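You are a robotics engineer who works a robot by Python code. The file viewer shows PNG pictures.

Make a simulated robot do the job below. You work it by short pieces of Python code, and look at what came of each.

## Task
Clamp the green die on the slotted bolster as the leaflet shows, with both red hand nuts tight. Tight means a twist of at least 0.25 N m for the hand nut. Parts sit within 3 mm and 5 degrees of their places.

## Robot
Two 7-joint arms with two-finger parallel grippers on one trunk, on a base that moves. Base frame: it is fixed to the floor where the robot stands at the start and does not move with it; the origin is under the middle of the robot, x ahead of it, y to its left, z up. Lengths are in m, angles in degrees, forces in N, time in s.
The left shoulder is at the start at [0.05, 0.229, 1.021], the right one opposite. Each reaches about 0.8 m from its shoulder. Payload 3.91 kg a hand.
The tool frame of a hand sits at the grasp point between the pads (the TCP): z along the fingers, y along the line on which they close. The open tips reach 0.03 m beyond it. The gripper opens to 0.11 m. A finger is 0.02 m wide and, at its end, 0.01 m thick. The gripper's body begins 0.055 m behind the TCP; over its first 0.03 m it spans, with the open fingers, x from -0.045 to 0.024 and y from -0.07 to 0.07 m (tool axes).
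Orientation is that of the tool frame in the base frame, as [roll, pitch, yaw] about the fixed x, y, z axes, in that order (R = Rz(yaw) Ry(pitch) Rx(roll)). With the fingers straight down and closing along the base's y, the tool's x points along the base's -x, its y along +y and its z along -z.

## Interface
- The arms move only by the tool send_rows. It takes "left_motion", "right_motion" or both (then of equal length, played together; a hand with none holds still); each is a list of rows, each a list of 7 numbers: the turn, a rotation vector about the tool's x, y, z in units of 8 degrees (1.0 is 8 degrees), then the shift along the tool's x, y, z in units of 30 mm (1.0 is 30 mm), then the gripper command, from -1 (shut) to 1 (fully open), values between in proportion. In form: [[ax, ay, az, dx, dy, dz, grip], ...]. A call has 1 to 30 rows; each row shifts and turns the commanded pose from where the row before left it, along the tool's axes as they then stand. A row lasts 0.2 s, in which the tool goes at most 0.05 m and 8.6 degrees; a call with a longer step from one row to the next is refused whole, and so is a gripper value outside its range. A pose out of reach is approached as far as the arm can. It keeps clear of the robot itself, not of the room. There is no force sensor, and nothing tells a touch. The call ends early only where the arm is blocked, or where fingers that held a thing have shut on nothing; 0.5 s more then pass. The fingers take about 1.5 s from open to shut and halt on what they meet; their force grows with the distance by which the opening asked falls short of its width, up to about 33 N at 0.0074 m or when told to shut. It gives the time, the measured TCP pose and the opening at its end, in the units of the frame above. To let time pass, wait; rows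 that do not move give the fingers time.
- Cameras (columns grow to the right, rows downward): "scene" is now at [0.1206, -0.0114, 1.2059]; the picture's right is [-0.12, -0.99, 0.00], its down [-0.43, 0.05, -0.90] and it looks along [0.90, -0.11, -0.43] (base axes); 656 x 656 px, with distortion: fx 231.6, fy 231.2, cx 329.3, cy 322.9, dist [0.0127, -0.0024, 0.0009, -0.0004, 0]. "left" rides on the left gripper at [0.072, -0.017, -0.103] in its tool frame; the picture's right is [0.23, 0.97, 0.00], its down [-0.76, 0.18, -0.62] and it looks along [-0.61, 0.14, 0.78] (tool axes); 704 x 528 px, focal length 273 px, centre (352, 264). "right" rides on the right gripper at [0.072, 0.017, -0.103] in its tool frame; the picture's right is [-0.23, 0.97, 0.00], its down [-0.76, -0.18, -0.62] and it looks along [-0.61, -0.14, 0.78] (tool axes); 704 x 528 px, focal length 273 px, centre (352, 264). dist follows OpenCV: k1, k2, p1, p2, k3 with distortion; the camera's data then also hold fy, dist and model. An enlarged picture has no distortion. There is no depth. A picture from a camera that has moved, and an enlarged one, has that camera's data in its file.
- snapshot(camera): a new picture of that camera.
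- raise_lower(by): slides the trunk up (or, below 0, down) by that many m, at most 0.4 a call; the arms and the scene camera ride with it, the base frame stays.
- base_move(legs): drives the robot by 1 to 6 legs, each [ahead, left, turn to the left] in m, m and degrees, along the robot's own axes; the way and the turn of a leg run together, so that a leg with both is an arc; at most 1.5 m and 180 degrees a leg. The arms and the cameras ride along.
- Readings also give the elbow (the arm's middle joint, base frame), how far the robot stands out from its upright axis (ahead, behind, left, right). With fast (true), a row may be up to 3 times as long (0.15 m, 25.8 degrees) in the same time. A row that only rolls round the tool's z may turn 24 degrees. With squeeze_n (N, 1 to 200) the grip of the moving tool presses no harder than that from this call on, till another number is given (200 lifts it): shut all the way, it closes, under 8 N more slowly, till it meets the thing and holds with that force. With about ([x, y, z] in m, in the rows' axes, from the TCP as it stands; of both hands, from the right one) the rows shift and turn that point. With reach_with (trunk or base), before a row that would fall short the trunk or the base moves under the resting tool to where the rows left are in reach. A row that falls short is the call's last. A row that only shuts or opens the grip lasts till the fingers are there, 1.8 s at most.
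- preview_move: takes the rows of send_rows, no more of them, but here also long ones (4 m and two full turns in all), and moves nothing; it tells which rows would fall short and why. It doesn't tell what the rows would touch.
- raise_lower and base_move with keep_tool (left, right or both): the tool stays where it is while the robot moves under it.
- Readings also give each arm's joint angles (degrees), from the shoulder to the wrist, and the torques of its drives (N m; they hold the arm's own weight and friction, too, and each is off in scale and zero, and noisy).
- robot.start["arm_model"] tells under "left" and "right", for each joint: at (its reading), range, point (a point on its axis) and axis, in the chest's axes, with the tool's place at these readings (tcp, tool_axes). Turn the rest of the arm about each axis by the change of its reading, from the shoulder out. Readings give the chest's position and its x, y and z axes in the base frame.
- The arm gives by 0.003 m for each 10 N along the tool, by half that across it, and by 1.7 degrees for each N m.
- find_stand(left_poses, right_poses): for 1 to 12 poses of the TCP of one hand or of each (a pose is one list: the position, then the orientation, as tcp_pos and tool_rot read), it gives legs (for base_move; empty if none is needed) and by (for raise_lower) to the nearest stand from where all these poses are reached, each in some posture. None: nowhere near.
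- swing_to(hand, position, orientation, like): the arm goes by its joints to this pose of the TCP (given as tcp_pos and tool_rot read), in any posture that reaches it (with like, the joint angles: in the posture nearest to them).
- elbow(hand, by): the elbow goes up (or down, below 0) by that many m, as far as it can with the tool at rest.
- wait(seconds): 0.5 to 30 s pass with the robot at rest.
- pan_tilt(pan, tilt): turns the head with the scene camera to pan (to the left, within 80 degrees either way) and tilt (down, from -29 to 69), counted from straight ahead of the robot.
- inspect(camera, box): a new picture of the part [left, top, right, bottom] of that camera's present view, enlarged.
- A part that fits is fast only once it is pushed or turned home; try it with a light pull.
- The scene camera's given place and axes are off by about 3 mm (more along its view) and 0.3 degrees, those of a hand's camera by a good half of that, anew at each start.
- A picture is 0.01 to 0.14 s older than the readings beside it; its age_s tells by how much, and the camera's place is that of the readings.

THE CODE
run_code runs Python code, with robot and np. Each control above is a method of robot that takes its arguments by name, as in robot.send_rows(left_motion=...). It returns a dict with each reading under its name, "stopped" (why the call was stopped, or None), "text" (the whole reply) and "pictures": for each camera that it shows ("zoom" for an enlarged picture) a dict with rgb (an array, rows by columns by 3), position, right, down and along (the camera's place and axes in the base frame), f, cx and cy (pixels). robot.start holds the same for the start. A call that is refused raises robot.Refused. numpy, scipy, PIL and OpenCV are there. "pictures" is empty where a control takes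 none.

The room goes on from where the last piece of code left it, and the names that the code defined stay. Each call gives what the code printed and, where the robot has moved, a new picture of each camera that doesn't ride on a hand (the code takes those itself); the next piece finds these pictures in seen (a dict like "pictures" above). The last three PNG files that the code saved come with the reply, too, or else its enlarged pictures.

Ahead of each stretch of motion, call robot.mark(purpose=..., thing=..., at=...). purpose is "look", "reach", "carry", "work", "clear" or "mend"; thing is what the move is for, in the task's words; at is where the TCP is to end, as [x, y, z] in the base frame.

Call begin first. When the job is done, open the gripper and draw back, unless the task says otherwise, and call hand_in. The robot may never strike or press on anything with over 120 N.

Request:
begin()

```text
The code runs in /workdir/runs/start0.
time: 0.0
left_tcp_pos: [0.3494, 0.0479, 1.1482]
left_tool_rot: [-180.0, 0.0, 180.0]
left_finger_gap: 0.1099
left_joint angles: [125.9, 18.4, -74.9, 86.2, -54.2, 115.2, -99.3]
left_joint torques: [10.58, 1.73, 3.91, -2.76, 0.09, -0.05, 0.02]
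left_elbow: [0.2893, 0.3099, 1.2016]
right_tcp_pos: [0.3798, -0.2583, 1.1458]
right_tool_rot: [180.0, 0.0, 179.9]
right_finger_gap: 0.11
right_joint angles: [-16.0, 141.6, 43.9, 90.8, -39.4, 101.8, -145.7]
right_joint torques: [6.91, 5.2, 5.43, -6.22, 0.11, 0.19, 0.08]
right_elbow: [0.1325, -0.4087, 1.2581]
trunk travel left (down, up): [-0.241, 0.262]
robot x, y, heading: [-0.0012, 0.0005, 0.2]
stands out: [0.427, 0.295, 0.375, 0.485]
chest position: [-0.0009, 0.0014, 1.0213]
chest axes: [[1.0, 0.0, 0.0], [0.0, 1.0, 0.0], [0.0, 0.0, 1.0]]
head pan, tilt: [-7.1, 25.5]
at 0 s; pictures: scene
```

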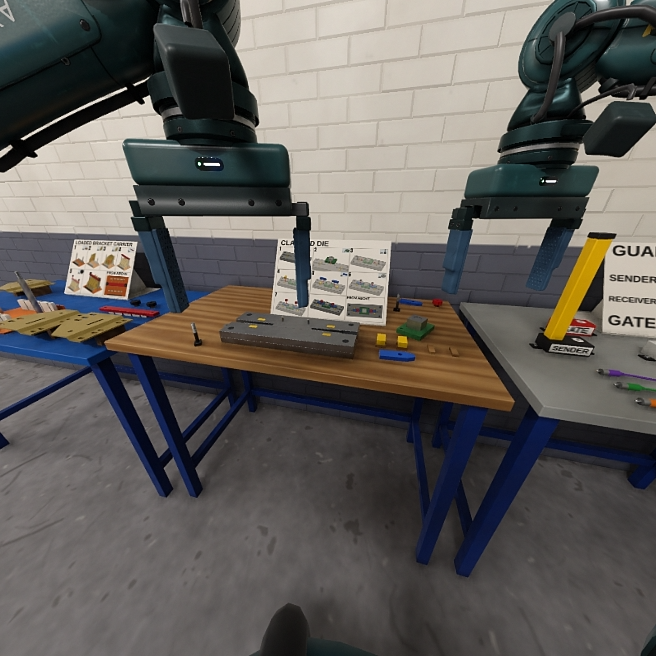

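```python
from PIL import Image
print(robot.start.keys())
print(robot.start['arm_model'])
def save(p,name):
    Image.fromarray(p['rgb']).save(name)
r=robot.inspect(camera='scene',box=[265,225,395,335]); save(r['pictures']['zoom'],'a.png'); print(r['text']); print({k:v for k,v in r['pictures']['zoom'].items() if k!='rgb'}, r['pictures']['zoom']['rgb'].shape)
r=robot.inspect(camera='scene',box=[360,280,480,380]); save(r['pictures']['zoom'],'b.png')
r=robot.inspect(camera='scene',box=[180,280,380,380]); save(r['pictures']['zoom'],'c.png')
```

```text
dict_keys(['stopped', 'text', 'time', 'left_tcp_pos', 'left_tool_rot', 'left_finger_gap', 'left_joint angles', 'left_joint torques', 'left_elbow', 'right_tcp_pos', 'right_tool_rot', 'right_finger_gap', 'right_joint angles', 'right_joint torques', 'right_elbow', 'trunk travel left (down, up)', 'robot x, y, heading', 'stands out', 'chest position', 'chest axes', 'head pan, tilt', 'pictures', 'arm_model'])
{'left': {'at': [125.87, 18.38, -74.94, 86.17, -54.24, 115.16, -99.25], 'range': [[-66.0, 170.0], [-23.0, 147.0], [-147.0, 147.0], [2.0, 144.0], [-164.0, 164.0], [-115.0, 115.0], [-172.0, 172.0]], 'point': [[0.05, 0.1646, 0.0], [0.05, 0.229, 0.0], [0.1215, 0.2583, 0.0517], [0.2903, 0.3084, 0.1802], [0.3195, 0.2302, 0.2316], [0.3492, 0.048, 0.3183], [0.3492, 0.048, 0.2633]], 'axis': [[0.0, -1.0, 0.0], [-0.586, 0.0, 0.8103], [-0.769, -0.3154, -0.5561], [0.6323, -0.2465, -0.7345], [-0.1457, 0.8933, -0.4252], [0.987, 0.1609, -0.0001], [0.0001, 0.0001, 1.0]], 'slides': [False, False, False, False, False, False, False], 'tcp': [0.3492, 0.048, 0.1283], 'tool_axes': [[-1.0, -0.0002, 0.0001], [-0.0002, 1.0, -0.0001], [-0.0001, -0.0001, -1.0]]}, 'right': {'at': [-15.98, 141.62, 43.88, 90.8, -39.39, 101.81, -145.67], 'range': [[-66.0, 170.0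], [-23.0, 147.0], [-147.0, 147.0], [2.0, 144.0], [-164.0, 164.0], [-115.0, 115.0], [-172.0, 172.0]], 'point': [[0.05, -0.1646, 0.0], [0.05, -0.229, 0.0], [0.0701, -0.2867, 0.0701], [0.1331, -0.4106, 0.2379], [0.2153, -0.3699, 0.2727], [0.3802, -0.2573, 0.3145], [0.3802, -0.2573, 0.2595]], 'axis': [[0.0, -1.0, 0.0], [-0.9614, 0.0, 0.2753], [0.2158, -0.6209, 0.7536], [-0.5431, 0.565, 0.6211], [0.8084, 0.5519, 0.2048], [-0.5639, 0.8259, 0.0], [0.0001, 0.0001, -1.0]], 'slides': [False, False, False, False, False, False, False], 'tcp': [0.3802, -0.2573, 0.1245], 'tool_axes': [[-1.0, 0.0001, -0.0001], [0.0001, 1.0, 0.0001], [0.0001, 0.0001, -1.0]]}}
5.05 times; it has an f, cx and cy of its own
{'position': array([ 0.1206, -0.0114,  1.2059]), 'right': array([-0.1233, -0.9924,  0.    ]), 'down': array([-0.4267,  0.053 , -0.9028]), 'along': array([ 0.896 , -0.1113, -0.43  ]), 'f': 1170.6, 'cx': 324.2, 'cy': 545.0, 'age_s': 0.092} (656, 656, 3)
at 0 s; pictures: a.png, b.png, c.png
```

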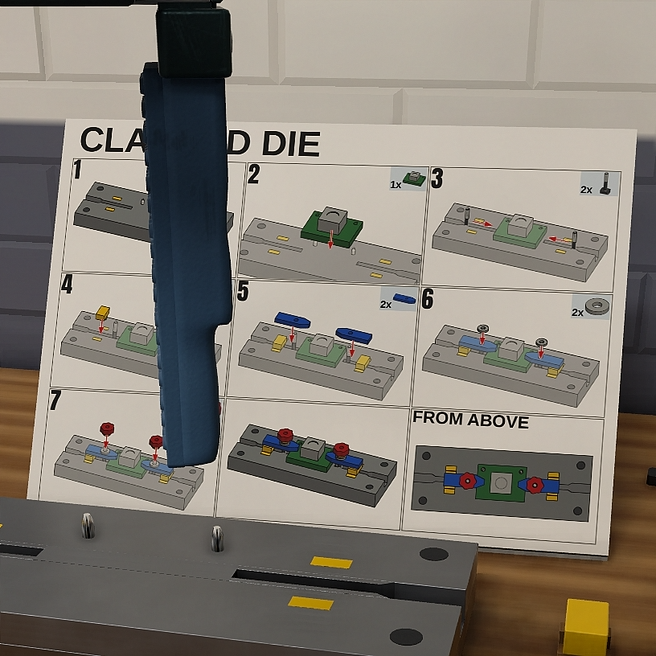

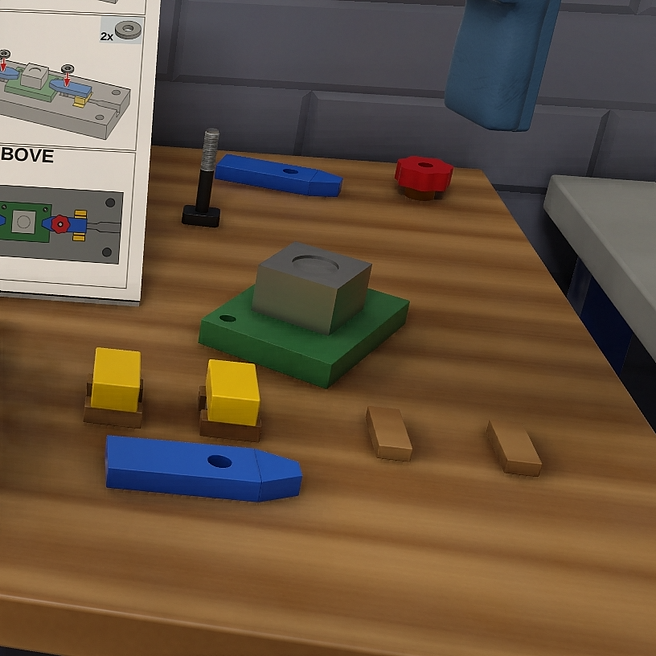

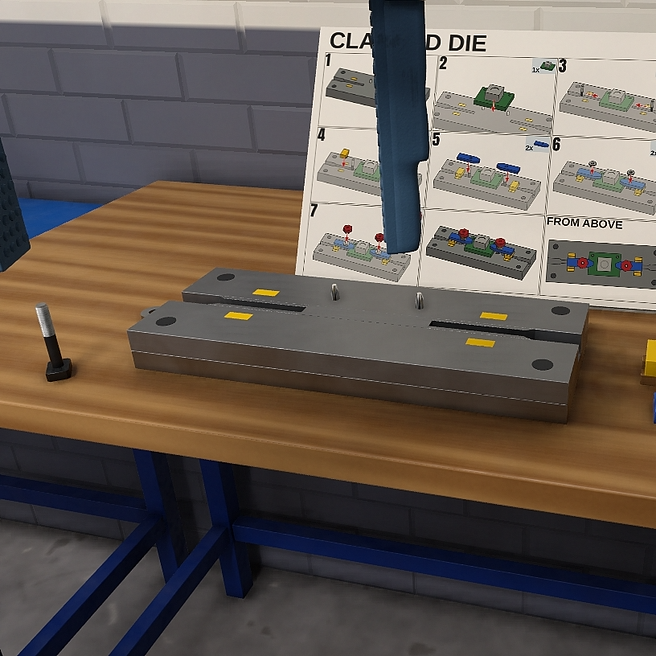

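```python
r=robot.snapshot(camera='left'); save(r['pictures']['left'],'a.png');print({k:v for k,v in r['pictures']['left'].items() if k!='rgb'})
L0=r['pictures']['left']
r=robot.snapshot(camera='right'); save(r['pictures']['right'],'b.png');print({k:v for k,v in r['pictures']['right'].items() if k!='rgb'})
R0=r['pictures']['right']
r=robot.inspect(camera='scene',box=[310,245,395,330]); save(r['pictures']['zoom'],'c.png')
print({k:v for k,v in robot.start['pictures']['scene'].items() if k!='rgb'})
```

```text
{'position': array([0.2771, 0.0312, 1.2504]), 'right': array([-0.2281,  0.9736,  0.001 ]), 'down': array([0.7628, 0.1781, 0.6215]), 'along': array([ 0.605 ,  0.1426, -0.7833]), 'f': 272.6, 'cx': 352.0, 'cy': 264.0, 'age_s': 0.118}
{'position': array([ 0.3092, -0.2409,  1.2491]), 'right': array([ 2.276e-01,  9.737e-01, -2.000e-04]), 'down': array([ 0.762 , -0.178 ,  0.6226]), 'along': array([ 0.6062, -0.1419, -0.7825]), 'f': 272.6, 'cx': 352.0, 'cy': 264.0, 'age_s': 0.101}
{'position': array([ 0.1206, -0.0114,  1.2059]), 'right': array([-0.1233, -0.9924,  0.    ]), 'down': array([-0.4267,  0.053 , -0.9028]), 'along': array([ 0.896 , -0.1113, -0.43  ]), 'f': 231.6, 'cx': 329.3, 'cy': 322.9, 'fy': 231.2, 'dist': array([ 0.0127, -0.0024,  0.0009, -0.0004,  0.    ]), 'model': 'radial', 'age_s': 0.092}
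at 0 s; pictures: a.png, b.png, c.png
```

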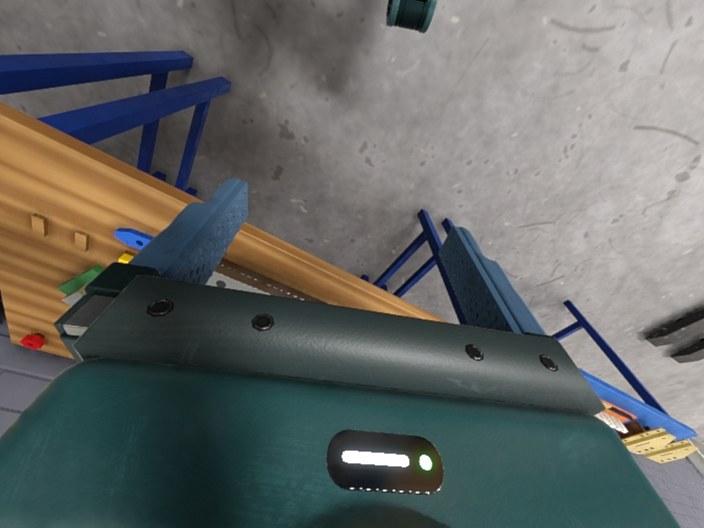

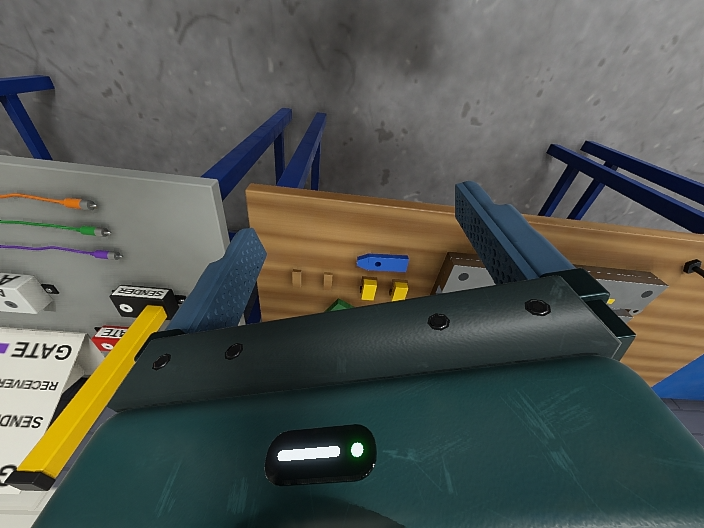

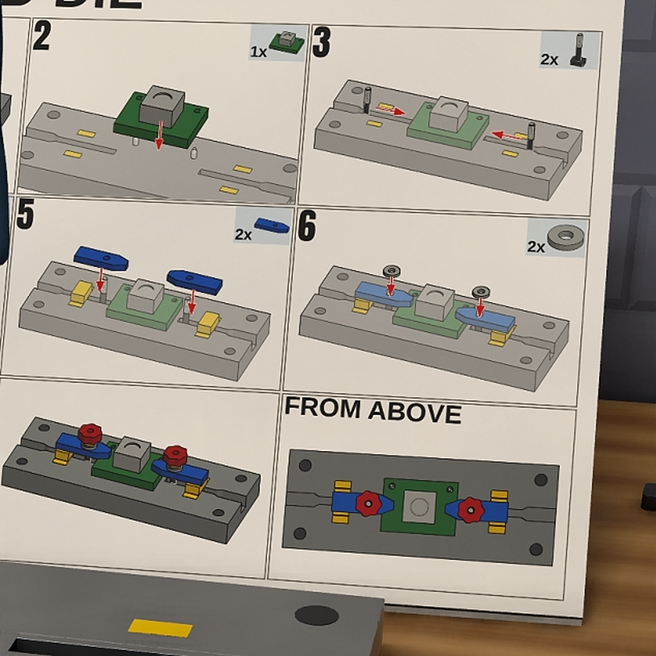

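```python
import cv2
def zoom(cam,box,name=None):
    r=robot.inspect(camera=cam,box=[int(b) for b in box]); p=r['pictures']['zoom']
    if name: save(p,name)
    return p
def ray(p,u,v):
    x=(u-p['cx'])/p['f']; y=(v-p['cy'])/p.get('fy',p['f'])
    if 'dist' in p:
        K=np.array([[p['f'],0,p['cx']],[0,p['fy'],p['cy']],[0,0,1]])
        x,y=cv2.undistortPoints(np.array([[[u,v]]],float),K,np.array(p['dist']))[0,0]
    d=np.array(p['along'])+x*np.array(p['right'])+y*np.array(p['down'])
    return np.array(p['position']),d/np.linalg.norm(d)
def onz(p,u,v,z):
    o,d=ray(p,u,v); return o+d*(z-o[2])/d[2]
def tri(*obs):
    A=np.zeros((3,3));b=np.zeros(3);rs=[]
    for p,u,v in obs:
        o,d=ray(p,u,v);M=np.eye(3)-np.outer(d,d);A+=M;b+=M@o;rs.append((o,M))
    X=np.linalg.solve(A,b)
    return X,[float(np.linalg.norm(M@(X-o))) for o,M in rs]
def proj(p,X):
    X=np.array(X)-p['position']; z=X@p['along']; x=X@p['right']/z; y=X@p['down']/z
    if 'dist' in p:
        k1,k2,p1,p2,k3=p['dist']; r2=x*x+y*y; s=1+k1*r2+k2*r2**2+k3*r2**3
        x,y=x*s+2*p1*x*y+p2*(r2+2*x*x), y*s+p1*(r2+2*y*y)+2*p2*x*y
    return np.array([p['cx']+p['f']*x,p['cy']+p.get('fy',p['f'])*y]).T
np.set_printoptions(precision=4,suppress=True)
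A=zoom('scene',[140,270,250,380],'a.png')
B=zoom('scene',[265,235,345,315],'b.png')
C=zoom('right',[250,170,480,342],'c.png')
```

```text
at 0 s; pictures: a.png, b.png, c.png
```

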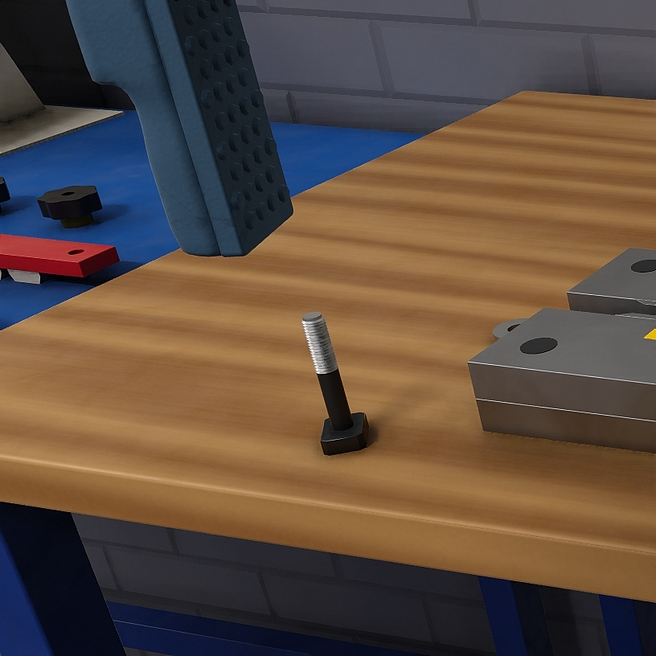

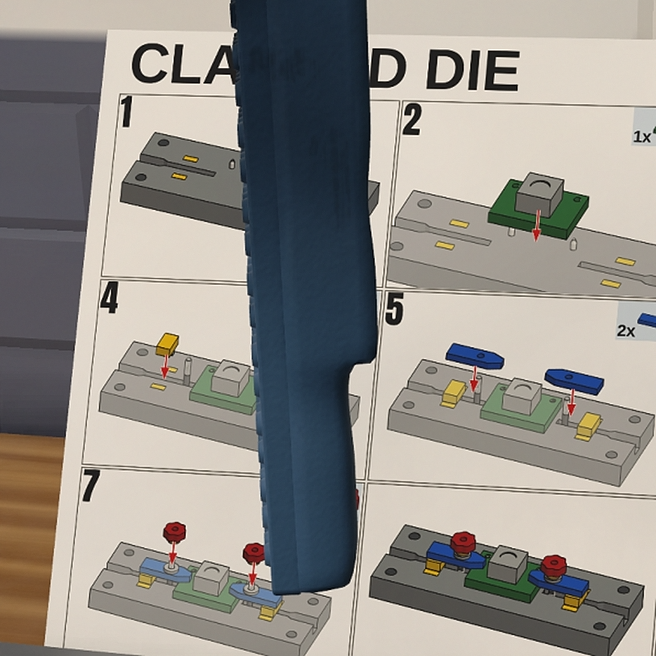

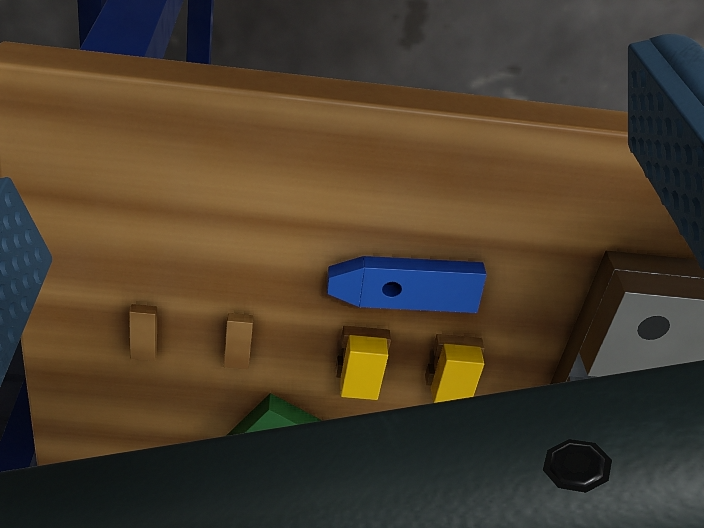

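```python
S0=robot.start['pictures']['scene']
Z=zoom('scene',[360,280,480,380])
print('strap hole',tri((Z,219.5,461),(C,392,289)))
print('strap corner',tri((Z,106,469),(C,486,275)), tri((Z,107,436),(C,478,313)))
print('wood',tri((Z,381,447),(C,253,321)))
print('table corner',tri((S0,514,402),(R0,247,190)))
z=0.79
for n,(u,v) in dict(fl=(104,343),fr=(514,402),br=(448,297),bl=(229,286),bolt=(197,344)).items(): print(n,onz(S0,u,v,z))
```

```text
strap hole (array([ 0.6204, -0.2652,  0.8615]), [0.00014429123622331947, 0.0001442912362233444])
strap corner (array([ 0.6252, -0.2096,  0.8583]), [0.000166961631449817, 0.0001669616314497457]) (array([ 0.6504, -0.2178,  0.8613]), [0.0005852140784560984, 0.0005852140784561642])
wood (array([ 0.6282, -0.3536,  0.8581]), [0.0005814702925434308, 0.0005814702925435622])
table corner (array([ 0.4403, -0.4396,  0.8469]), [0.0008704830302641693, 0.0008704830302641005])
fl [0.9232 0.6844 0.79  ]
fr [ 0.4902 -0.5081  0.79  ]
br [ 1.2343 -0.8012  0.79  ]
bl [1.5993 0.4375 0.79  ]
bolt [0.8743 0.3606 0.79  ]
at 0 s; pictures: 011_zoom.png
```

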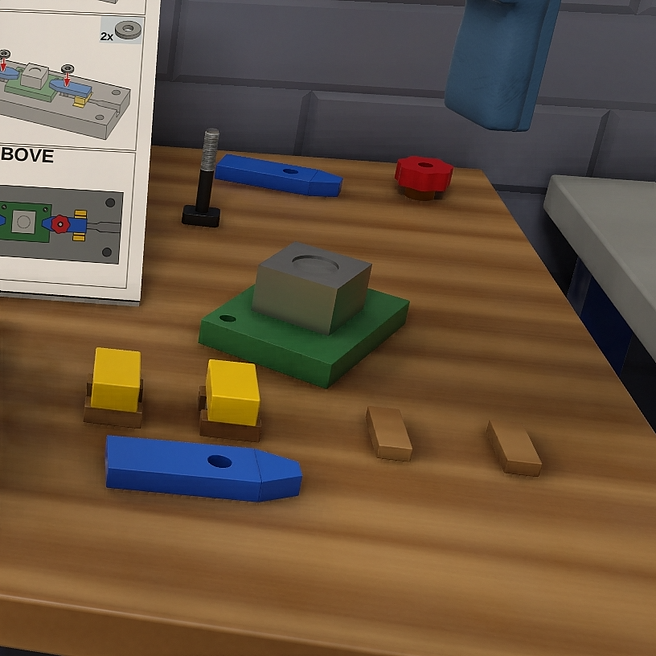

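```python
z=0.848
for n,(u,v) in dict(fl=(104,343),fr=(514,402),br=(448,297),bl=(229,286),bolt=(197,344),leafR=(386,325),leafL=(271,313)).items(): print(n,onz(S0,u,v,z))
for n,(u,v,h) in dict(bolt2=(201,222,0),strap2=(289,171,.012),nut=(424,192,0),die=(328,387,0),dieL=(199,342,0),dieR=(407,320,0),y1=(114,415,0),y2=(230,430,0)).items(): print(n,onz(Z,u,v,z+h))
print('washer',onz(A,512,330,z+.003))
Cc=zoom('scene',[180,280,380,380])
for n,(u,v,h) in dict(bfl=(133,366,0),bfr=(567,421,0)).items(): print(n,onz(Cc,u,v,z+h))
for h in (.03,.035,.04):
  print(h)
  for n,(u,v) in dict(bfl=(128,329),bfr=(570,381),bbl=(217,268),bbr=(588,303),pin1=(335,299),pin2=(420,308)).items(): print(n,onz(Cc,u,v,z+h))
print(onz(S0,391,241,1.1),onz(S0,391,241,1.08))
```

```text
fl [0.8113 0.5874 0.848 ]
fr [ 0.4387 -0.4388  0.848 ]
br [ 1.079  -0.6911  0.848 ]
bl [1.3931 0.3749 0.848 ]
bolt [0.7692 0.3087 0.848 ]
leafR [ 0.8247 -0.3003  0.848 ]
leafL [0.9851 0.113  0.848 ]
bolt2 [ 0.9469 -0.3881  0.848 ]
strap2 [ 1.0113 -0.4842  0.86  ]
nut [ 0.9842 -0.5839  0.848 ]
die [ 0.7047 -0.3658  0.848 ]
dieL [ 0.7658 -0.3144  0.848 ]
dieR [ 0.7779 -0.4541  0.848 ]
y1 [ 0.6902 -0.2364  0.848 ]
y2 [ 0.6678 -0.2926  0.848 ]
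washer [0.8849 0.254  0.851 ]
bfl [0.7753 0.2422 0.848 ]
bfr [ 0.6366 -0.1404  0.848 ]
0.03
bfl [0.793 0.246 0.878]
bfr [ 0.6502 -0.1445  0.878 ]
bbl [0.9353 0.1922 0.878 ]
bbr [ 0.7955 -0.1953  0.878 ]
pin1 [0.8365 0.0573 0.878 ]
pin2 [ 0.8047 -0.0274  0.878 ]
0.035
bfl [0.7828 0.242  0.883 ]
bfr [ 0.6421 -0.1425  0.883 ]
bbl [0.9229 0.1891 0.883 ]
bbr [ 0.7853 -0.1925  0.883 ]
pin1 [0.8256 0.0563 0.883 ]
pin2 [ 0.7943 -0.0272  0.883 ]
0.04
bfl [0.7725 0.2381 0.888 ]
bfr [ 0.634  -0.1405  0.888 ]
bbl [0.9105 0.186  0.888 ]
bbr [ 0.775  -0.1897  0.888 ]
pin1 [0.8147 0.0552 0.888 ]
pin2 [ 0.7839 -0.0269  0.888 ]
[ 1.0923 -0.389   1.1   ] [ 1.2758 -0.4603  1.08  ]
at 0 s; pictures: 012_zoom.png
```

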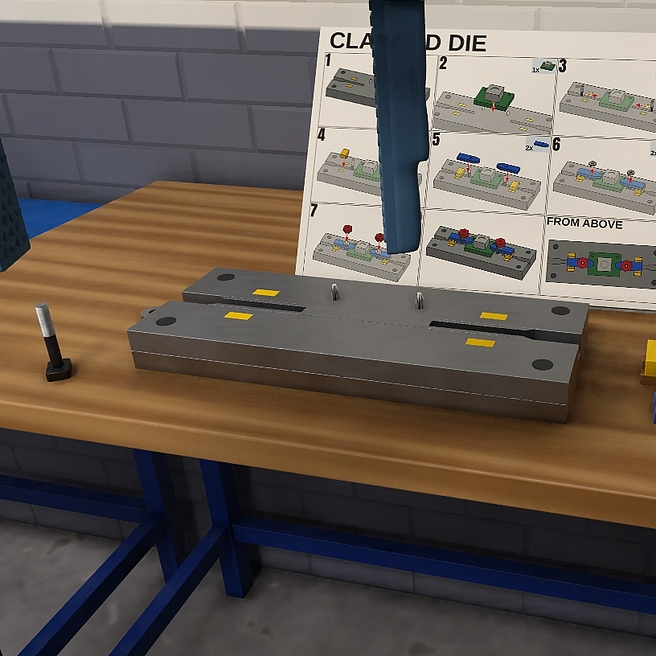

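```python
print(onz(S0,290,604,0.12),onz(S0,330,640,0.2))
from scipy.spatial.transform import Rotation as Rot
th=np.radians(-20); U=np.array([np.cos(th),np.sin(th),0]); V=np.array([-np.sin(th),np.cos(th),0]); ZZ=np.array([0,0,1.])
def W(u,v,z): return u*U+v*V+z*ZZ
def T(p): p=np.array(p); return np.array([p@U,p@V,p[...,2]]).T
for n,(u,v) in dict(legFR=(423,562),legFL=(192,497),legBR=(411,442),legBL=(252,411),t2=(463,575),t3=(163,496)).items(): print(n,T(onz(S0,u,v,0)))
def pose(u,v,z,yaw=160,pitch=0): return list(W(u,v,z))+[180,pitch,yaw]
print(robot.find_stand(left_poses=[pose(.618,.553,.9),pose(.728,.35,.93)],right_poses=[pose(.86,-.1,.88),pose(.728,.289,.92),pose(1.022,-.042,.9),pose(.728,.4,.92)])['text'])
print(robot.find_stand(right_poses=[pose(1.116,-.11,.88),pose(1.124,-.213,.88)])['text'])
print(robot.find_stand(right_poses=[pose(1.116,-.11,.88),pose(1.124,-.213,.88),pose(.728,.289,.92)])['text'])
```

```text
[0.4129 0.073  0.12  ] [ 0.3169 -0.0381  0.2   ]
legFR [ 0.6013 -0.2247  0.    ]
legFL [0.596  0.7984 0.    ]
legBR [ 1.1225 -0.2257  0.    ]
legBL [1.127  0.7945 0.    ]
t2 [ 0.598  -0.3628  0.    ]
t3 [0.5704 0.934  0.    ]
legs: [[0.375, 0.0, 0.0], [0.0, 0.0, 15.0]]
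by: 0.0
legs: None
by: None
legs: None
by: None
at 0 s; pictures: scene
```

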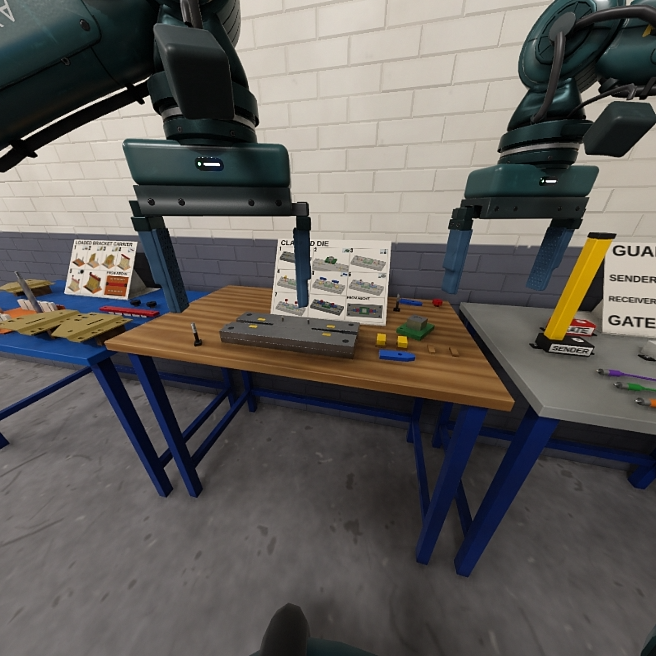

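```python
robot.mark(purpose='look',thing='slotted bolster and parts',at=[0.38,-0.258,1.146])
r=robot.pan_tilt(pan=0,tilt=48); print(r['text'])
```

```text
time: 1.3
left_tcp_pos: [0.3494, 0.0479, 1.1482]
left_tool_rot: [-180.0, 0.0, 180.0]
left_finger_gap: 0.1099
left_joint angles: [125.9, 18.4, -74.9, 86.2, -54.2, 115.2, -99.3]
left_joint torques: [10.67, 1.58, 3.95, -2.79, 0.08, -0.02, 0.01]
left_elbow: [0.2893, 0.3099, 1.2016]
right_tcp_pos: [0.3798, -0.2583, 1.1458]
right_tool_rot: [180.0, 0.0, 179.9]
right_finger_gap: 0.11
right_joint angles: [-16.0, 141.6, 43.9, 90.8, -39.4, 101.8, -145.7]
right_joint torques: [6.74, 5.29, 5.28, -6.23, 0.08, 0.19, 0.07]
right_elbow: [0.1325, -0.4087, 1.2581]
trunk travel left (down, up): [-0.241, 0.262]
robot x, y, heading: [-0.0012, 0.0005, 0.2]
stands out: [0.427, 0.295, 0.375, 0.485]
chest position: [-0.0009, 0.0014, 1.0213]
chest axes: [[1.0, 0.0, 0.0], [0.0, 1.0, 0.0], [0.0, 0.0, 1.0]]
head pan, tilt: [0.0, 48.1]
at 1 s; pictures: scene
```

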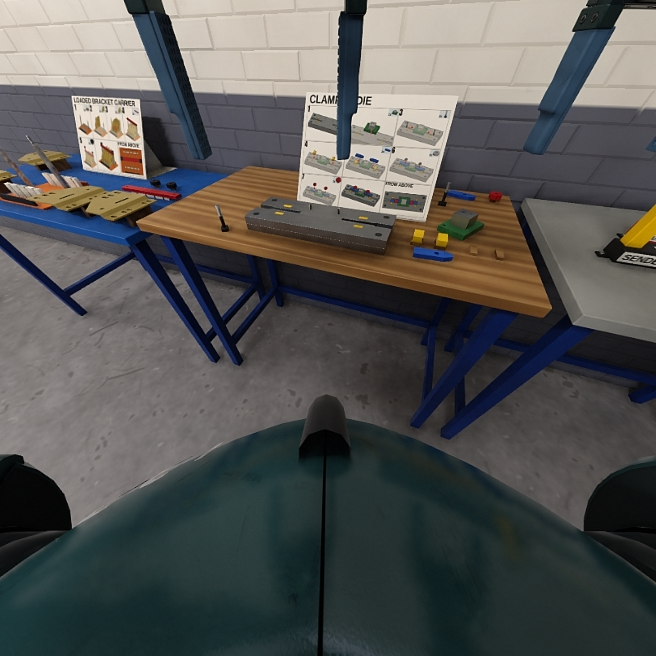

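```python
last={}
def upd(r):
    for k,v in r.items():
        if k not in('pictures',): last[k]=v
    return r
upd(r)
def leg_to(x,y,h):
    x0,y0,h0=last['robot x, y, heading']; t=np.radians(h-h0); a=np.radians(h0)+t/2
    d=np.array([x-x0,y-y0]); s=np.sinc(t/2/np.pi)
    return [float((np.cos(a)*d[0]+np.sin(a)*d[1])/s),float((-np.sin(a)*d[0]+np.cos(a)*d[1])/s),float(h-h0)]
p=W(.27,.25,0)
robot.mark(purpose='reach',thing='green die',at=list(W(.65,0,1.3)))
upd(robot.raise_lower(by=0.15))
r=upd(robot.base_move(legs=[leg_to(p[0],p[1],-20)])); print(r['text'])
```

```text
time: 5.9
left_tcp_pos: [0.6896, 0.0686, 1.2987]
left_tool_rot: [-179.9, -0.1, 160.1]
left_finger_gap: 0.1099
left_joint angles: [125.8, 18.4, -74.9, 86.2, -54.3, 115.2, -99.2]
left_joint torques: [11.04, 1.14, 4.11, -2.62, 0.1, -0.03, 0.03]
left_elbow: [0.7221, 0.333, 1.3516]
right_tcp_pos: [0.6135, -0.2312, 1.2954]
right_tool_rot: [179.9, -0.2, 160.0]
right_finger_gap: 0.11
right_joint angles: [-16.1, 141.6, 44.0, 90.8, -39.4, 101.9, -145.6]
right_joint torques: [7.29, 5.19, 5.47, -6.16, 0.1, 0.22, 0.06]
right_elbow: [0.326, -0.2899, 1.4131]
trunk travel left (down, up): [-0.391, 0.112]
robot x, y, heading: [0.3387, 0.1435, -19.9]
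stands out: [0.429, 0.295, 0.375, 0.485]
chest position: [0.3447, 0.1406, 1.1714]
chest axes: [[0.9399, -0.3415, -0.0013], [0.3415, 0.9399, -0.0006], [0.0014, 0.0001, 1.0]]
head pan, tilt: [0.0, 48.1]
at 6 s; pictures: scene
```

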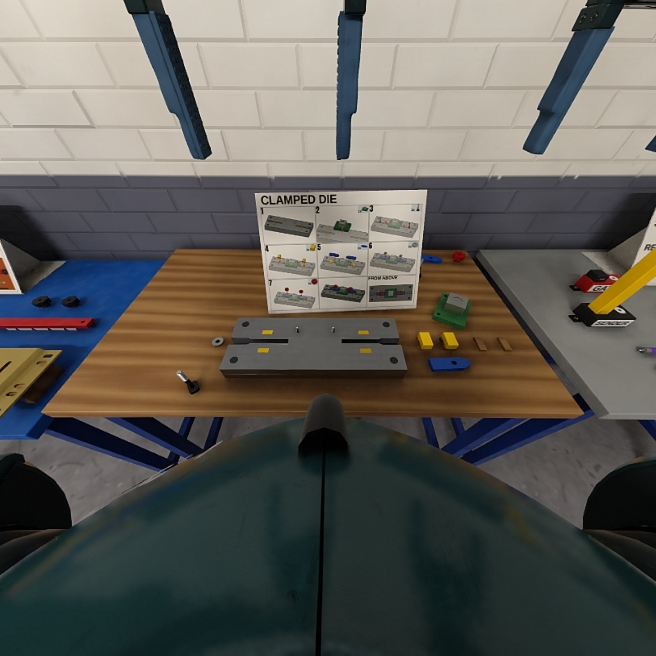

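```python
S1=seen['scene']
A=zoom('scene',[255,195,345,285],'a.png')
B=zoom('scene',[262,240,372,320],'b.png')
C=zoom('scene',[360,262,420,322],'c.png')
```

```text
at 6 s; pictures: a.png, b.png, c.png
```

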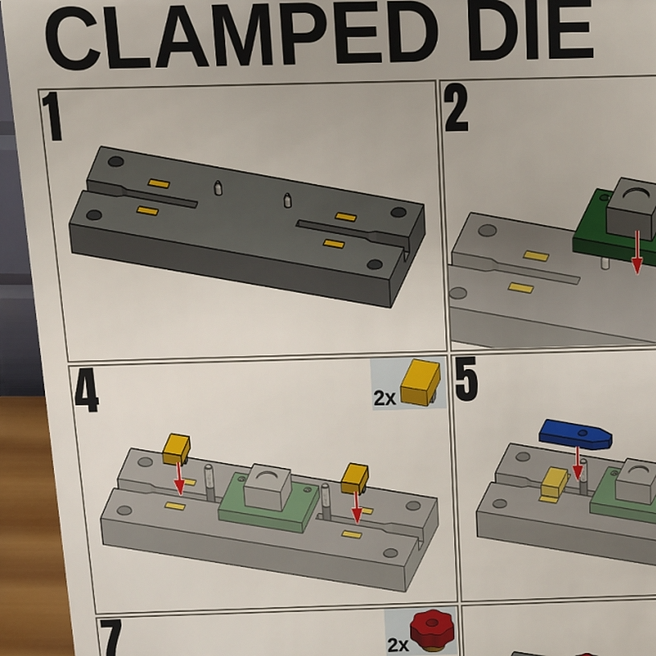

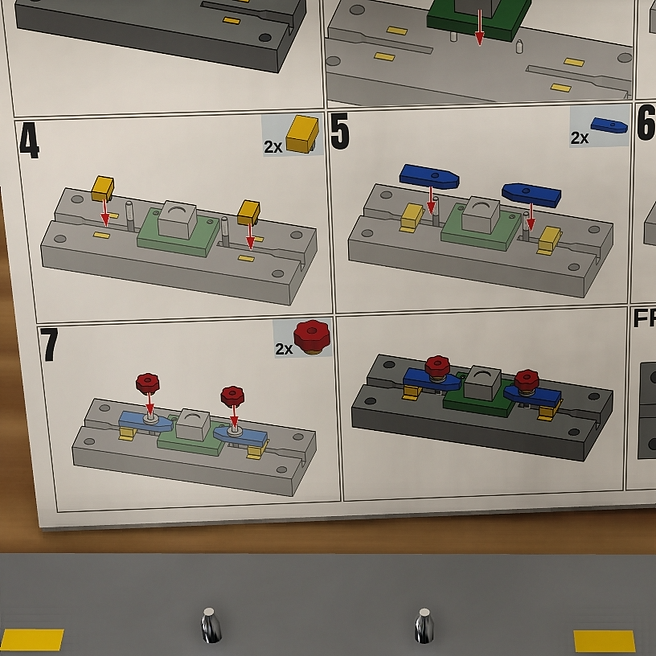

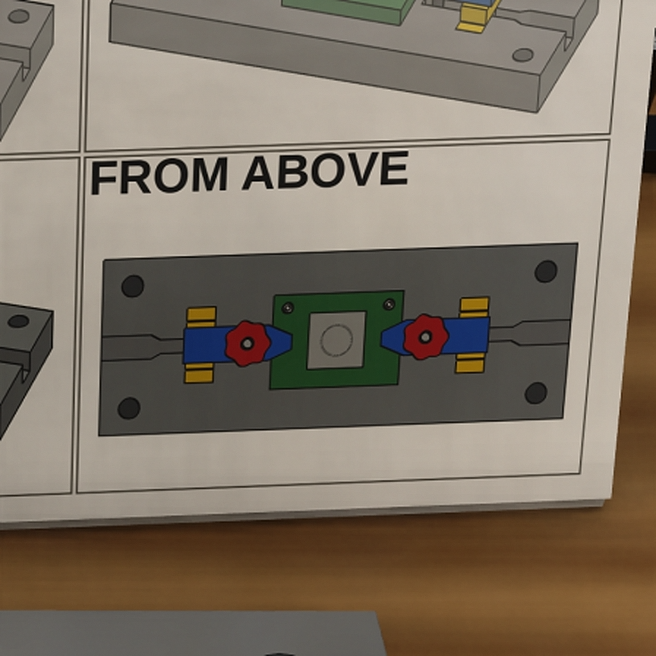

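```python
B1L=zoom('scene',[205,295,315,405],'a.png')
B1R=zoom('scene',[305,295,415,405],'b.png')
P1=zoom('scene',[410,275,520,385],'c.png')
```

```text
at 6 s; pictures: a.png, b.png, c.png
```

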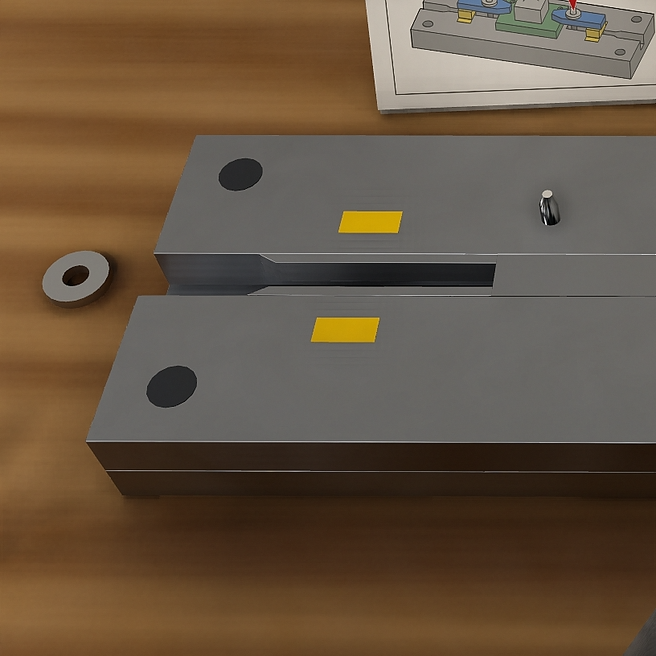

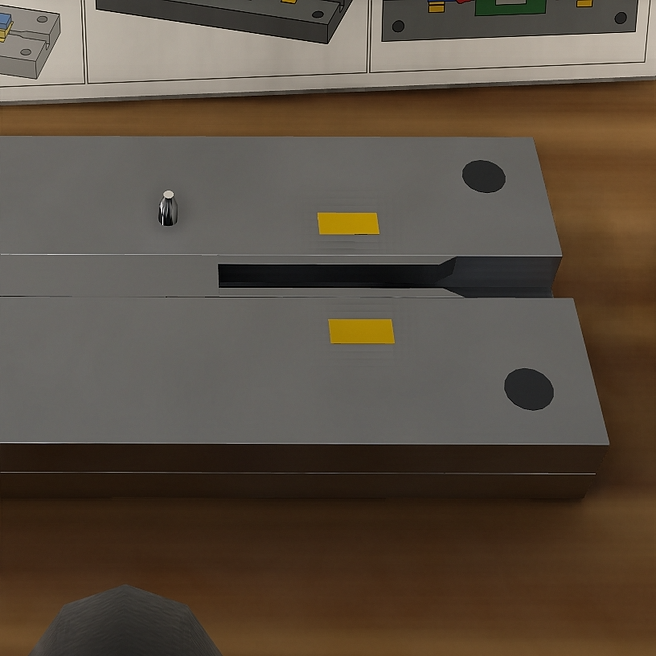

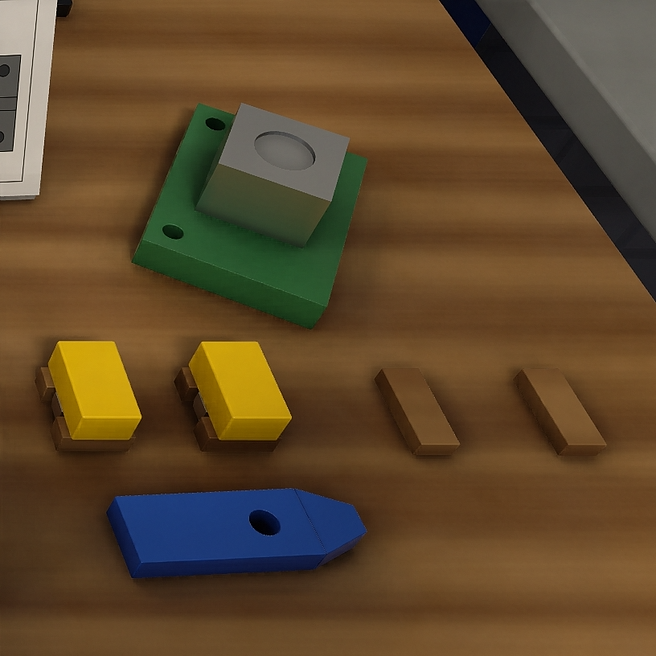

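```python
def show(n,*o):
    X,e=tri(*o); print(n,T(X),np.round(np.array(e)*1000,1)); return T(X)
show('bolt-head FL',(Cc,165,321),(B1L,172,386))
show('BL',(Cc,225,277),(B1L,240.5,174))
show('FR',(Cc,542,364.5),(B1R,528.5,389))
show('BR',(Cc,561,310.5),(B1R,483.5,176))
show('yFL',(Cc,238.5,316),(B1L,345.5,330))
show('yBL',(Cc,265.5,292.5),(B1L,371,222))
show('yFR',(Cc,480,342.5),(B1R,361.5,331))
show('yBR',(Cc,493.5,316),(B1R,348.5,223.5))
show('pin1',(Cc,334.5,284),(B1L,547,194))
show('pin2',(Cc,419.5,293),(B1R,168.5,194.5))
show('die hole',(Z,227,318),(P1,172.5,232))
show('die top',(Z,257,265),(P1,216,164))
show('die top',(Z,336,288),(P1,331,201))
show('die top',(Z,372,264),(P1,350,139))
show('die top',(Z,297,242),(P1,241,103))
show('die base',(Z,330,366),(P1,327,307))
show('die base',(Z,328,387),(P1,313,329))
show('die base',(Z,200,320),(P1,138,243))
show('die base',(Z,409,301),(P1,368,159))
show('strap',(Z,219.5,461),(P1,264,522))
r=robot.snapshot(camera='left'); save(r['pictures']['left'],'a.png');L1=r['pictures']['left']
r=robot.snapshot(camera='right'); save(r['pictures']['right'],'b.png');R1=r['pictures']['right']
P2=zoom('scene',[400,230,490,320],'c.png')
```

```text
bolt-head FL [0.6602 0.4589 0.8919] [0.8 0.8]
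BL [0.7634 0.4585 0.8924] [0.7 0.7]
FR [0.6607 0.1104 0.8904] [0. 0.]
BR [0.7651 0.1096 0.8905] [0.3 0.3]
yFL [0.6861 0.4002 0.8909] [0.3 0.3]
yBL [0.7381 0.3997 0.8919] [0.5 0.5]
yFR [0.6862 0.1691 0.8907] [0.1 0.1]
yBR [0.7386 0.1688 0.8911] [0. 0.]
pin1 [0.7406 0.3269 0.907 ] [0.2 0.2]
pin2 [0.7416 0.2414 0.9057] [0.2 0.2]
die hole [ 0.8247 -0.0472  0.8667] [0.2 0.2]
die top [ 0.8389 -0.061   0.8962] [0.3 0.3]
die top [ 0.8139 -0.1021  0.8973] [0.1 0.1]
die top [ 0.855  -0.1272  0.8966] [0.1 0.1]
die top [ 0.8818 -0.0875  0.8953] [0.5 0.5]
die base [ 0.7797 -0.1004  0.8656] [0.4 0.4]
die base [ 0.7796 -0.1009  0.8518] [0.4 0.4]
die base [ 0.8198 -0.0311  0.8654] [1. 1.]
die base [ 0.8734 -0.1563  0.8669] [0.1 0.1]
strap [ 0.6733 -0.037   0.8616] [0.1 0.1]
at 6 s; pictures: a.png, b.png, c.png
```

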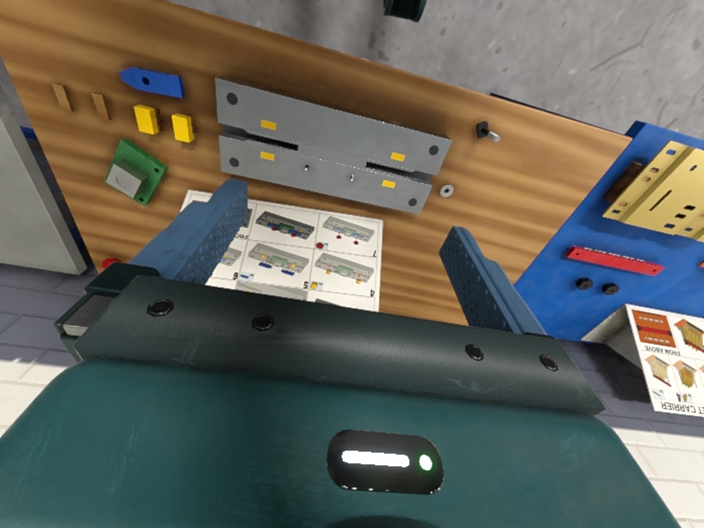

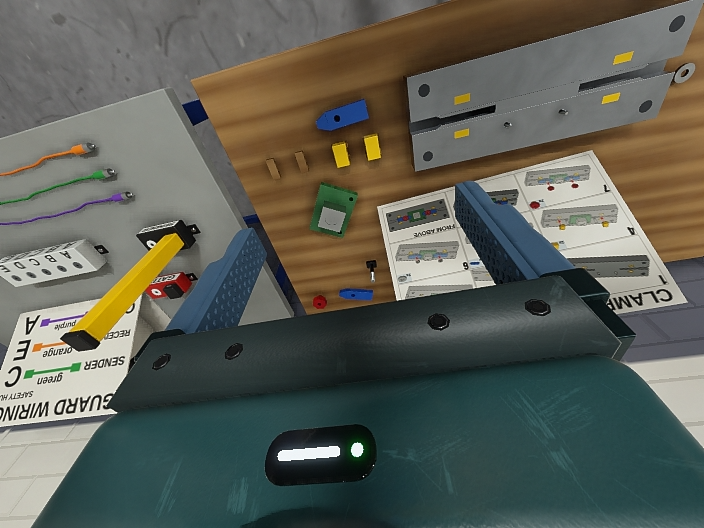

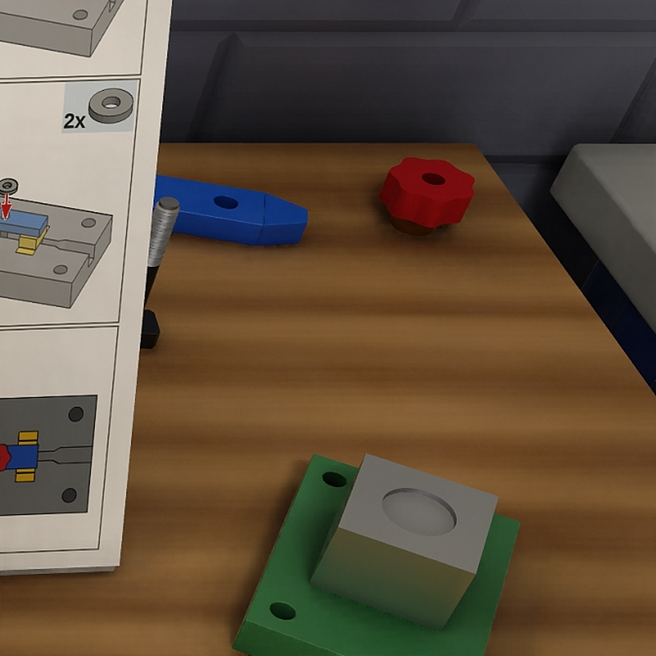

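```python
MT=np.array([U,V,ZZ])  # world->table
def Rtool(h,r=None):
    r=r or last; return Rot.from_euler('xyz',r[h+'_tool_rot'],degrees=True).as_matrix()
def camintool(h,p,r):
    R=Rtool(h,r); return R.T@(p['position']-np.array(r[h+'_tcp_pos'])),R.T@p['right'],R.T@p['along']
print(camintool('left',L0,robot.start),camintool('left',L1,last),camintool('right',R0,robot.start),camintool('right',R1,last),sep='\n')
def Wp(p): return np.array(p)@MT
def ortho(p,c,half,res=0.0002):
    n=int(round(2*half/res)); g=(np.arange(n)-(n-1)/2)*res
    uu=c[0]-g[:,None]+0*g[None,:]; vv=c[1]-g[None,:]+0*g[:,None]
    X=Wp(np.stack([uu,vv,0*uu+c[2]],-1).reshape(-1,3)); q=proj(p,X).reshape(n,n,2).astype(np.float32)-PO
    return cv2.remap(p['rgb'],q[...,0],q[...,1],cv2.INTER_CUBIC),uu,vv
PO=0.0
def snap(cam): 
    r=robot.snapshot(camera=cam); return r['pictures'][cam]
def zat(cam,c,half,name=None,base=None):
    p=base or snap(cam); X=Wp(c); q=proj(p,X); d=(X-p['position'])@p['along']
    H,Wd=p['rgb'].shape[:2]; hh=max(half/d*p['f'],H/12); hw=hh*Wd/H
    x0=np.clip(q[0]-hw,0,max(Wd-2*hw,0)); y0=np.clip(q[1]-hh,0,max(H-2*hh,0))
    z=zoom(cam,[x0,y0,min(x0+2*hw,Wd),min(y0+2*hh,H)],name); z['cam']=cam; return z
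marks={'dFL':(.6604,.4588),'dBL':(.7644,.4588),'dFR':(.6604,.110),'dBR':(.7644,.110),'yFL':(.6862,.400),'yBL':(.7384,.400),'yFR':(.6862,.169),'yBR':(.7384,.169)}
from scipy import ndimage as ndi
def findmark(p,k,zb=.890):
    im,uu,vv=ortho(p,(*marks[k],zb),.02,.0001); im=im.astype(float)
    if k[0]=='y':
        s=(im[...,0]+im[...,1])/2-im[...,2]; m=s>(np.percentile(s,95)+np.median(s))/2
        if np.percentile(s,95)<60: return None
    else:
        s=im.mean(-1); m=s<(np.percentile(s,6)+np.median(s))/2
    m=ndi.binary_opening(m,iterations=2); lab,n=ndi.label(m); l=lab[200,200]
    if l==0: return None
    m=ndi.binary_fill_holes(lab==l); return np.array([uu[m].mean(),vv[m].mean(),zb]),m.sum()*.01
OBS=[]
def scanmarks(cam,keys=None,pics=None,add=True):
    b=snap(cam) if pics is None else None; out={}
    for k in keys or marks:
        if pics is None:
            X=Wp((*marks[k],.89)); q=proj(b,X); H,Wd=b['rgb'].shape[:2]
            if (X-b['position'])@b['along']<=0 or not(8<q[0]<Wd-8 and 8<q[1]<H-8): continue
            p=zat(cam,(*marks[k],.89),.025,base=b)
        else: p=pics
        f=findmark(p,k)
        if f is None: continue
        print(cam,k,f[0],round(f[1])); out[k]=f
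        if add: OBS.append(dict(cam=cam,k=k,area=f[1],X=f[0],pos=p['position'],R=np.array([p['right'],p['down'],p['along']]).T))
    return out
scanmarks('scene',pics=Cc); scanmarks('scene'); scanmarks('left'); scanmarks('right')
RD=zat('right',(.85,-.09,.87),.08,'a.png'); RB=zat('right',(1.07,-.1,.87),.13,'b.png'); LB=zat('left',(.62,.553,.87),.05,'c.png')
```

```text
(array([ 0.0723, -0.0167, -0.1022]), array([ 0.2281,  0.9736, -0.001 ]), array([-0.605 ,  0.1426,  0.7833]))
(array([ 0.0722, -0.0185, -0.1025]), array([ 0.2252,  0.9743, -0.0006]), array([-0.608 ,  0.141 ,  0.7813]))
(array([ 0.0706,  0.0173, -0.1033]), array([-0.2259,  0.9741,  0.0002]), array([-0.6064, -0.1408,  0.7825]))
(array([ 0.072 ,  0.0187, -0.104 ]), array([-0.2264,  0.974 ,  0.0022]), array([-0.6081, -0.1431,  0.7809]))
scene dFL [0.6632 0.4617 0.89  ] 268
scene dBL [0.7682 0.462  0.89  ] 269
scene dFR [0.6619 0.1105 0.89  ] 265
scene dBR [0.7669 0.1104 0.89  ] 268
scene yFL [0.6886 0.4025 0.89  ] 273
scene yBL [0.7422 0.4027 0.89  ] 277
scene yFR [0.6879 0.1697 0.89  ] 267
scene yBR [0.7413 0.1697 0.89  ] 273
scene dFL [0.6619 0.4594 0.89  ] 255
scene dBL [0.766  0.4593 0.89  ] 257
scene dFR [0.6611 0.1102 0.89  ] 255
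scene dBR [0.7652 0.1098 0.89  ] 257
scene yFL [0.6873 0.4005 0.89  ] 269
scene yBL [0.7402 0.4005 0.89  ] 269
scene yFR [0.6868 0.169  0.89  ] 266
scene yBR [0.7398 0.1689 0.89  ] 264
left dFL [0.6607 0.4575 0.89  ] 250
left dBL [0.7647 0.4573 0.89  ] 249
left dFR [0.6602 0.1074 0.89  ] 250
left dBR [0.7643 0.1072 0.89  ] 251
left yFL [0.6861 0.3985 0.89  ] 265
left yBL [0.7391 0.3984 0.89  ] 265
left yFR [0.6858 0.1665 0.89  ] 265
left yBR [0.7389 0.1663 0.89  ] 265
right dFL [0.6615 0.4605 0.89  ] 258
right dBL [0.7658 0.4607 0.89  ] 259
right dFR [0.6615 0.1096 0.89  ] 252
right dBR [0.7657 0.1096 0.89  ] 253
right yFL [0.6871 0.4013 0.89  ] 268
right yBL [0.7402 0.4014 0.89  ] 269
right yFR [0.687  0.1688 0.89  ] 266
right yBR [0.7401 0.1688 0.89  ] 267
at 6 s; pictures: a.png, b.png, c.png
```

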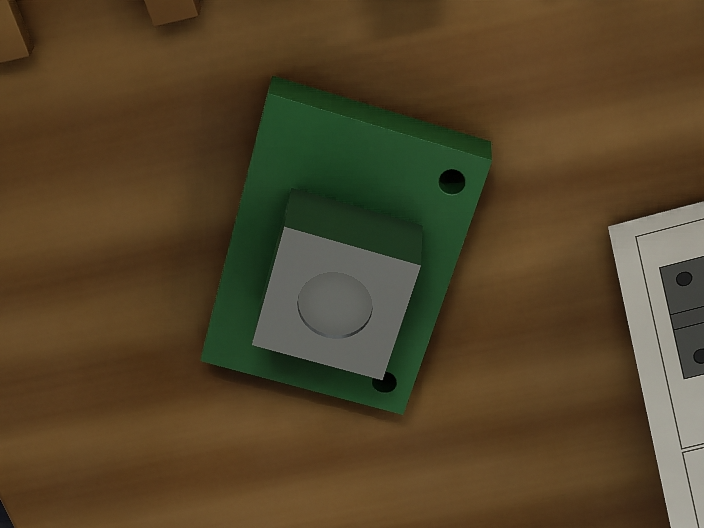

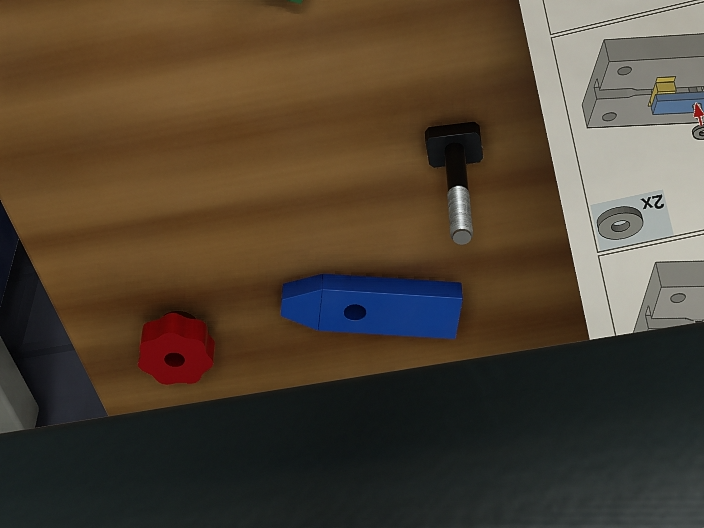

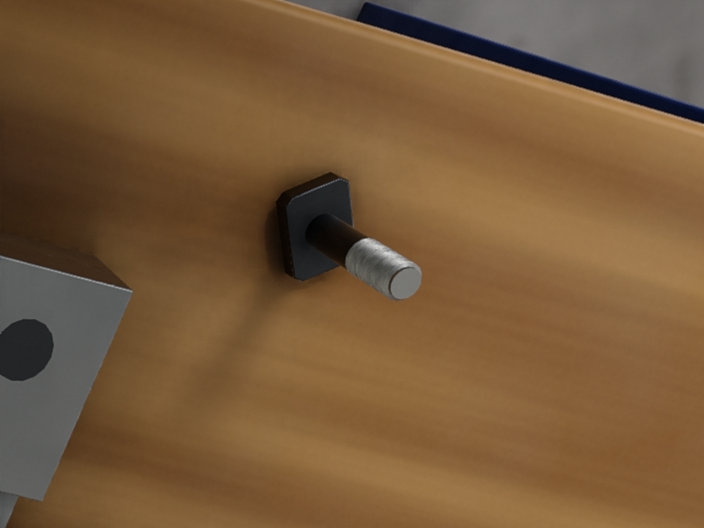

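```python
h1=show('hole near',(RD,452,181),(P1,172.5,232))
h2=show('hole far',(RD,384.5,382),(P1,215,124))
c=[show('top',(RD,420.5,265),(P1,216,164)),show('top',(RD,284.5,227),(P1,331,201)),show('top',(RD,252.5,345),(P1,350,139)),show('top',(RD,383,380),(P1,241,103))]
print(np.mean(c,0),np.linalg.norm(h1-h2),np.degrees(np.arctan2(*(h2-h1)[[1,0]])))
for i in range(4): d=c[i]-c[i-1]; print(np.linalg.norm(d),np.degrees(np.arctan2(d[1],d[0])))
b=[show('base',(RD,491.5,159),(P1,138,243)),show('base',(RD,268.5,93),(P1,327,307)),show('base',(RD,201,361),(P1,368,159)),show('base',(RD,404,415),(P1,198,104))]
print(np.mean(b,0))
for i in range(4): d=b[i]-b[i-1]; print(np.linalg.norm(d),np.degrees(np.arctan2(d[1],d[0])))
show('bottom',(RD,273,76),(P1,313,329))
show('bolt2 top',(RB,461.5,237),(P2,168,204),(Z,212,131))
show('strap2 hole',(RB,354.5,312),(P2,226,202),(Z,289.5,171))
show('nut hole',(RB,174.5,359),(P2,433,179),(Z,425,165))
show('leaf TL',(S1,255,193),(R1,686,303),(S0,278,239))
show('leaf TR',(S1,427,189.5),(S0,391,241))
show('leaf BR',(S1,416,308),(R1,377,206.5))
show('leaf BL',(S1,268,313),(R1,592,150))
SB=zat('scene',(.62,.553,.87),.05,'a.png')
LS=zat('left',(.713,.42,.89),.06,'b.png')
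RS=zat('right',(.713,.13,.89),.05,'c.png')
```

```text
hole near [ 0.8268 -0.0481  0.8648] [0.3 0.3]
hole far [ 0.9009 -0.0921  0.8653] [0.5 0.5]
top [ 0.8417 -0.0625  0.8934] [0.2 0.2]
top [ 0.8164 -0.1037  0.8951] [0.4 0.4]
top [ 0.8578 -0.1285  0.8945] [0.8 0.8]
top [ 0.8821 -0.0868  0.8952] [0.6 0.6]
[ 0.8495 -0.0953  0.8946] 0.08620919311445878 -30.689392582047628
0.04718290865098656 149.03293264576718
0.04834813023725655 -121.52136895493054
0.048258781051097835 -30.901294537655435
0.04826806171660234 59.78953282175941
base [ 0.8241 -0.0331  0.8601] [0.2 0.2]
base [ 0.7815 -0.1015  0.8645] [0.5 0.5]
base [ 0.8762 -0.1577  0.865 ] [0.7 0.7]
base [ 0.9172 -0.0889  0.8647] [0.9 0.9]
[ 0.8497 -0.0953  0.8636]
0.1085836542474422 149.0648103920908
0.080739029863073 -121.90521452431499
0.1100869984441214 -30.67283794253262
0.08010210015120953 59.23124270529608
bottom [ 0.7812 -0.1014  0.85  ] [0.6 0.6]
bolt2 top [ 1.0169 -0.0396  0.9195] [0.6 0.8 0.3]
strap2 hole [ 1.1063 -0.1085  0.8634] [0.6 0.7 0.4]
nut hole [ 1.1064 -0.2043  0.876 ] [0.7 0.7 0.1]
leaf TL [0.989  0.4305 1.1147] [1.2 0.6 1.1]
leaf TR [1.0093 0.0112 1.1154] [0.1 0.1]
leaf BR [0.8612 0.0018 0.8538] [0.5 0.5]
leaf BL [0.8367 0.4221 0.8568] [0.5 0.5]
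at 6 s; pictures: a.png, b.png, c.png
```

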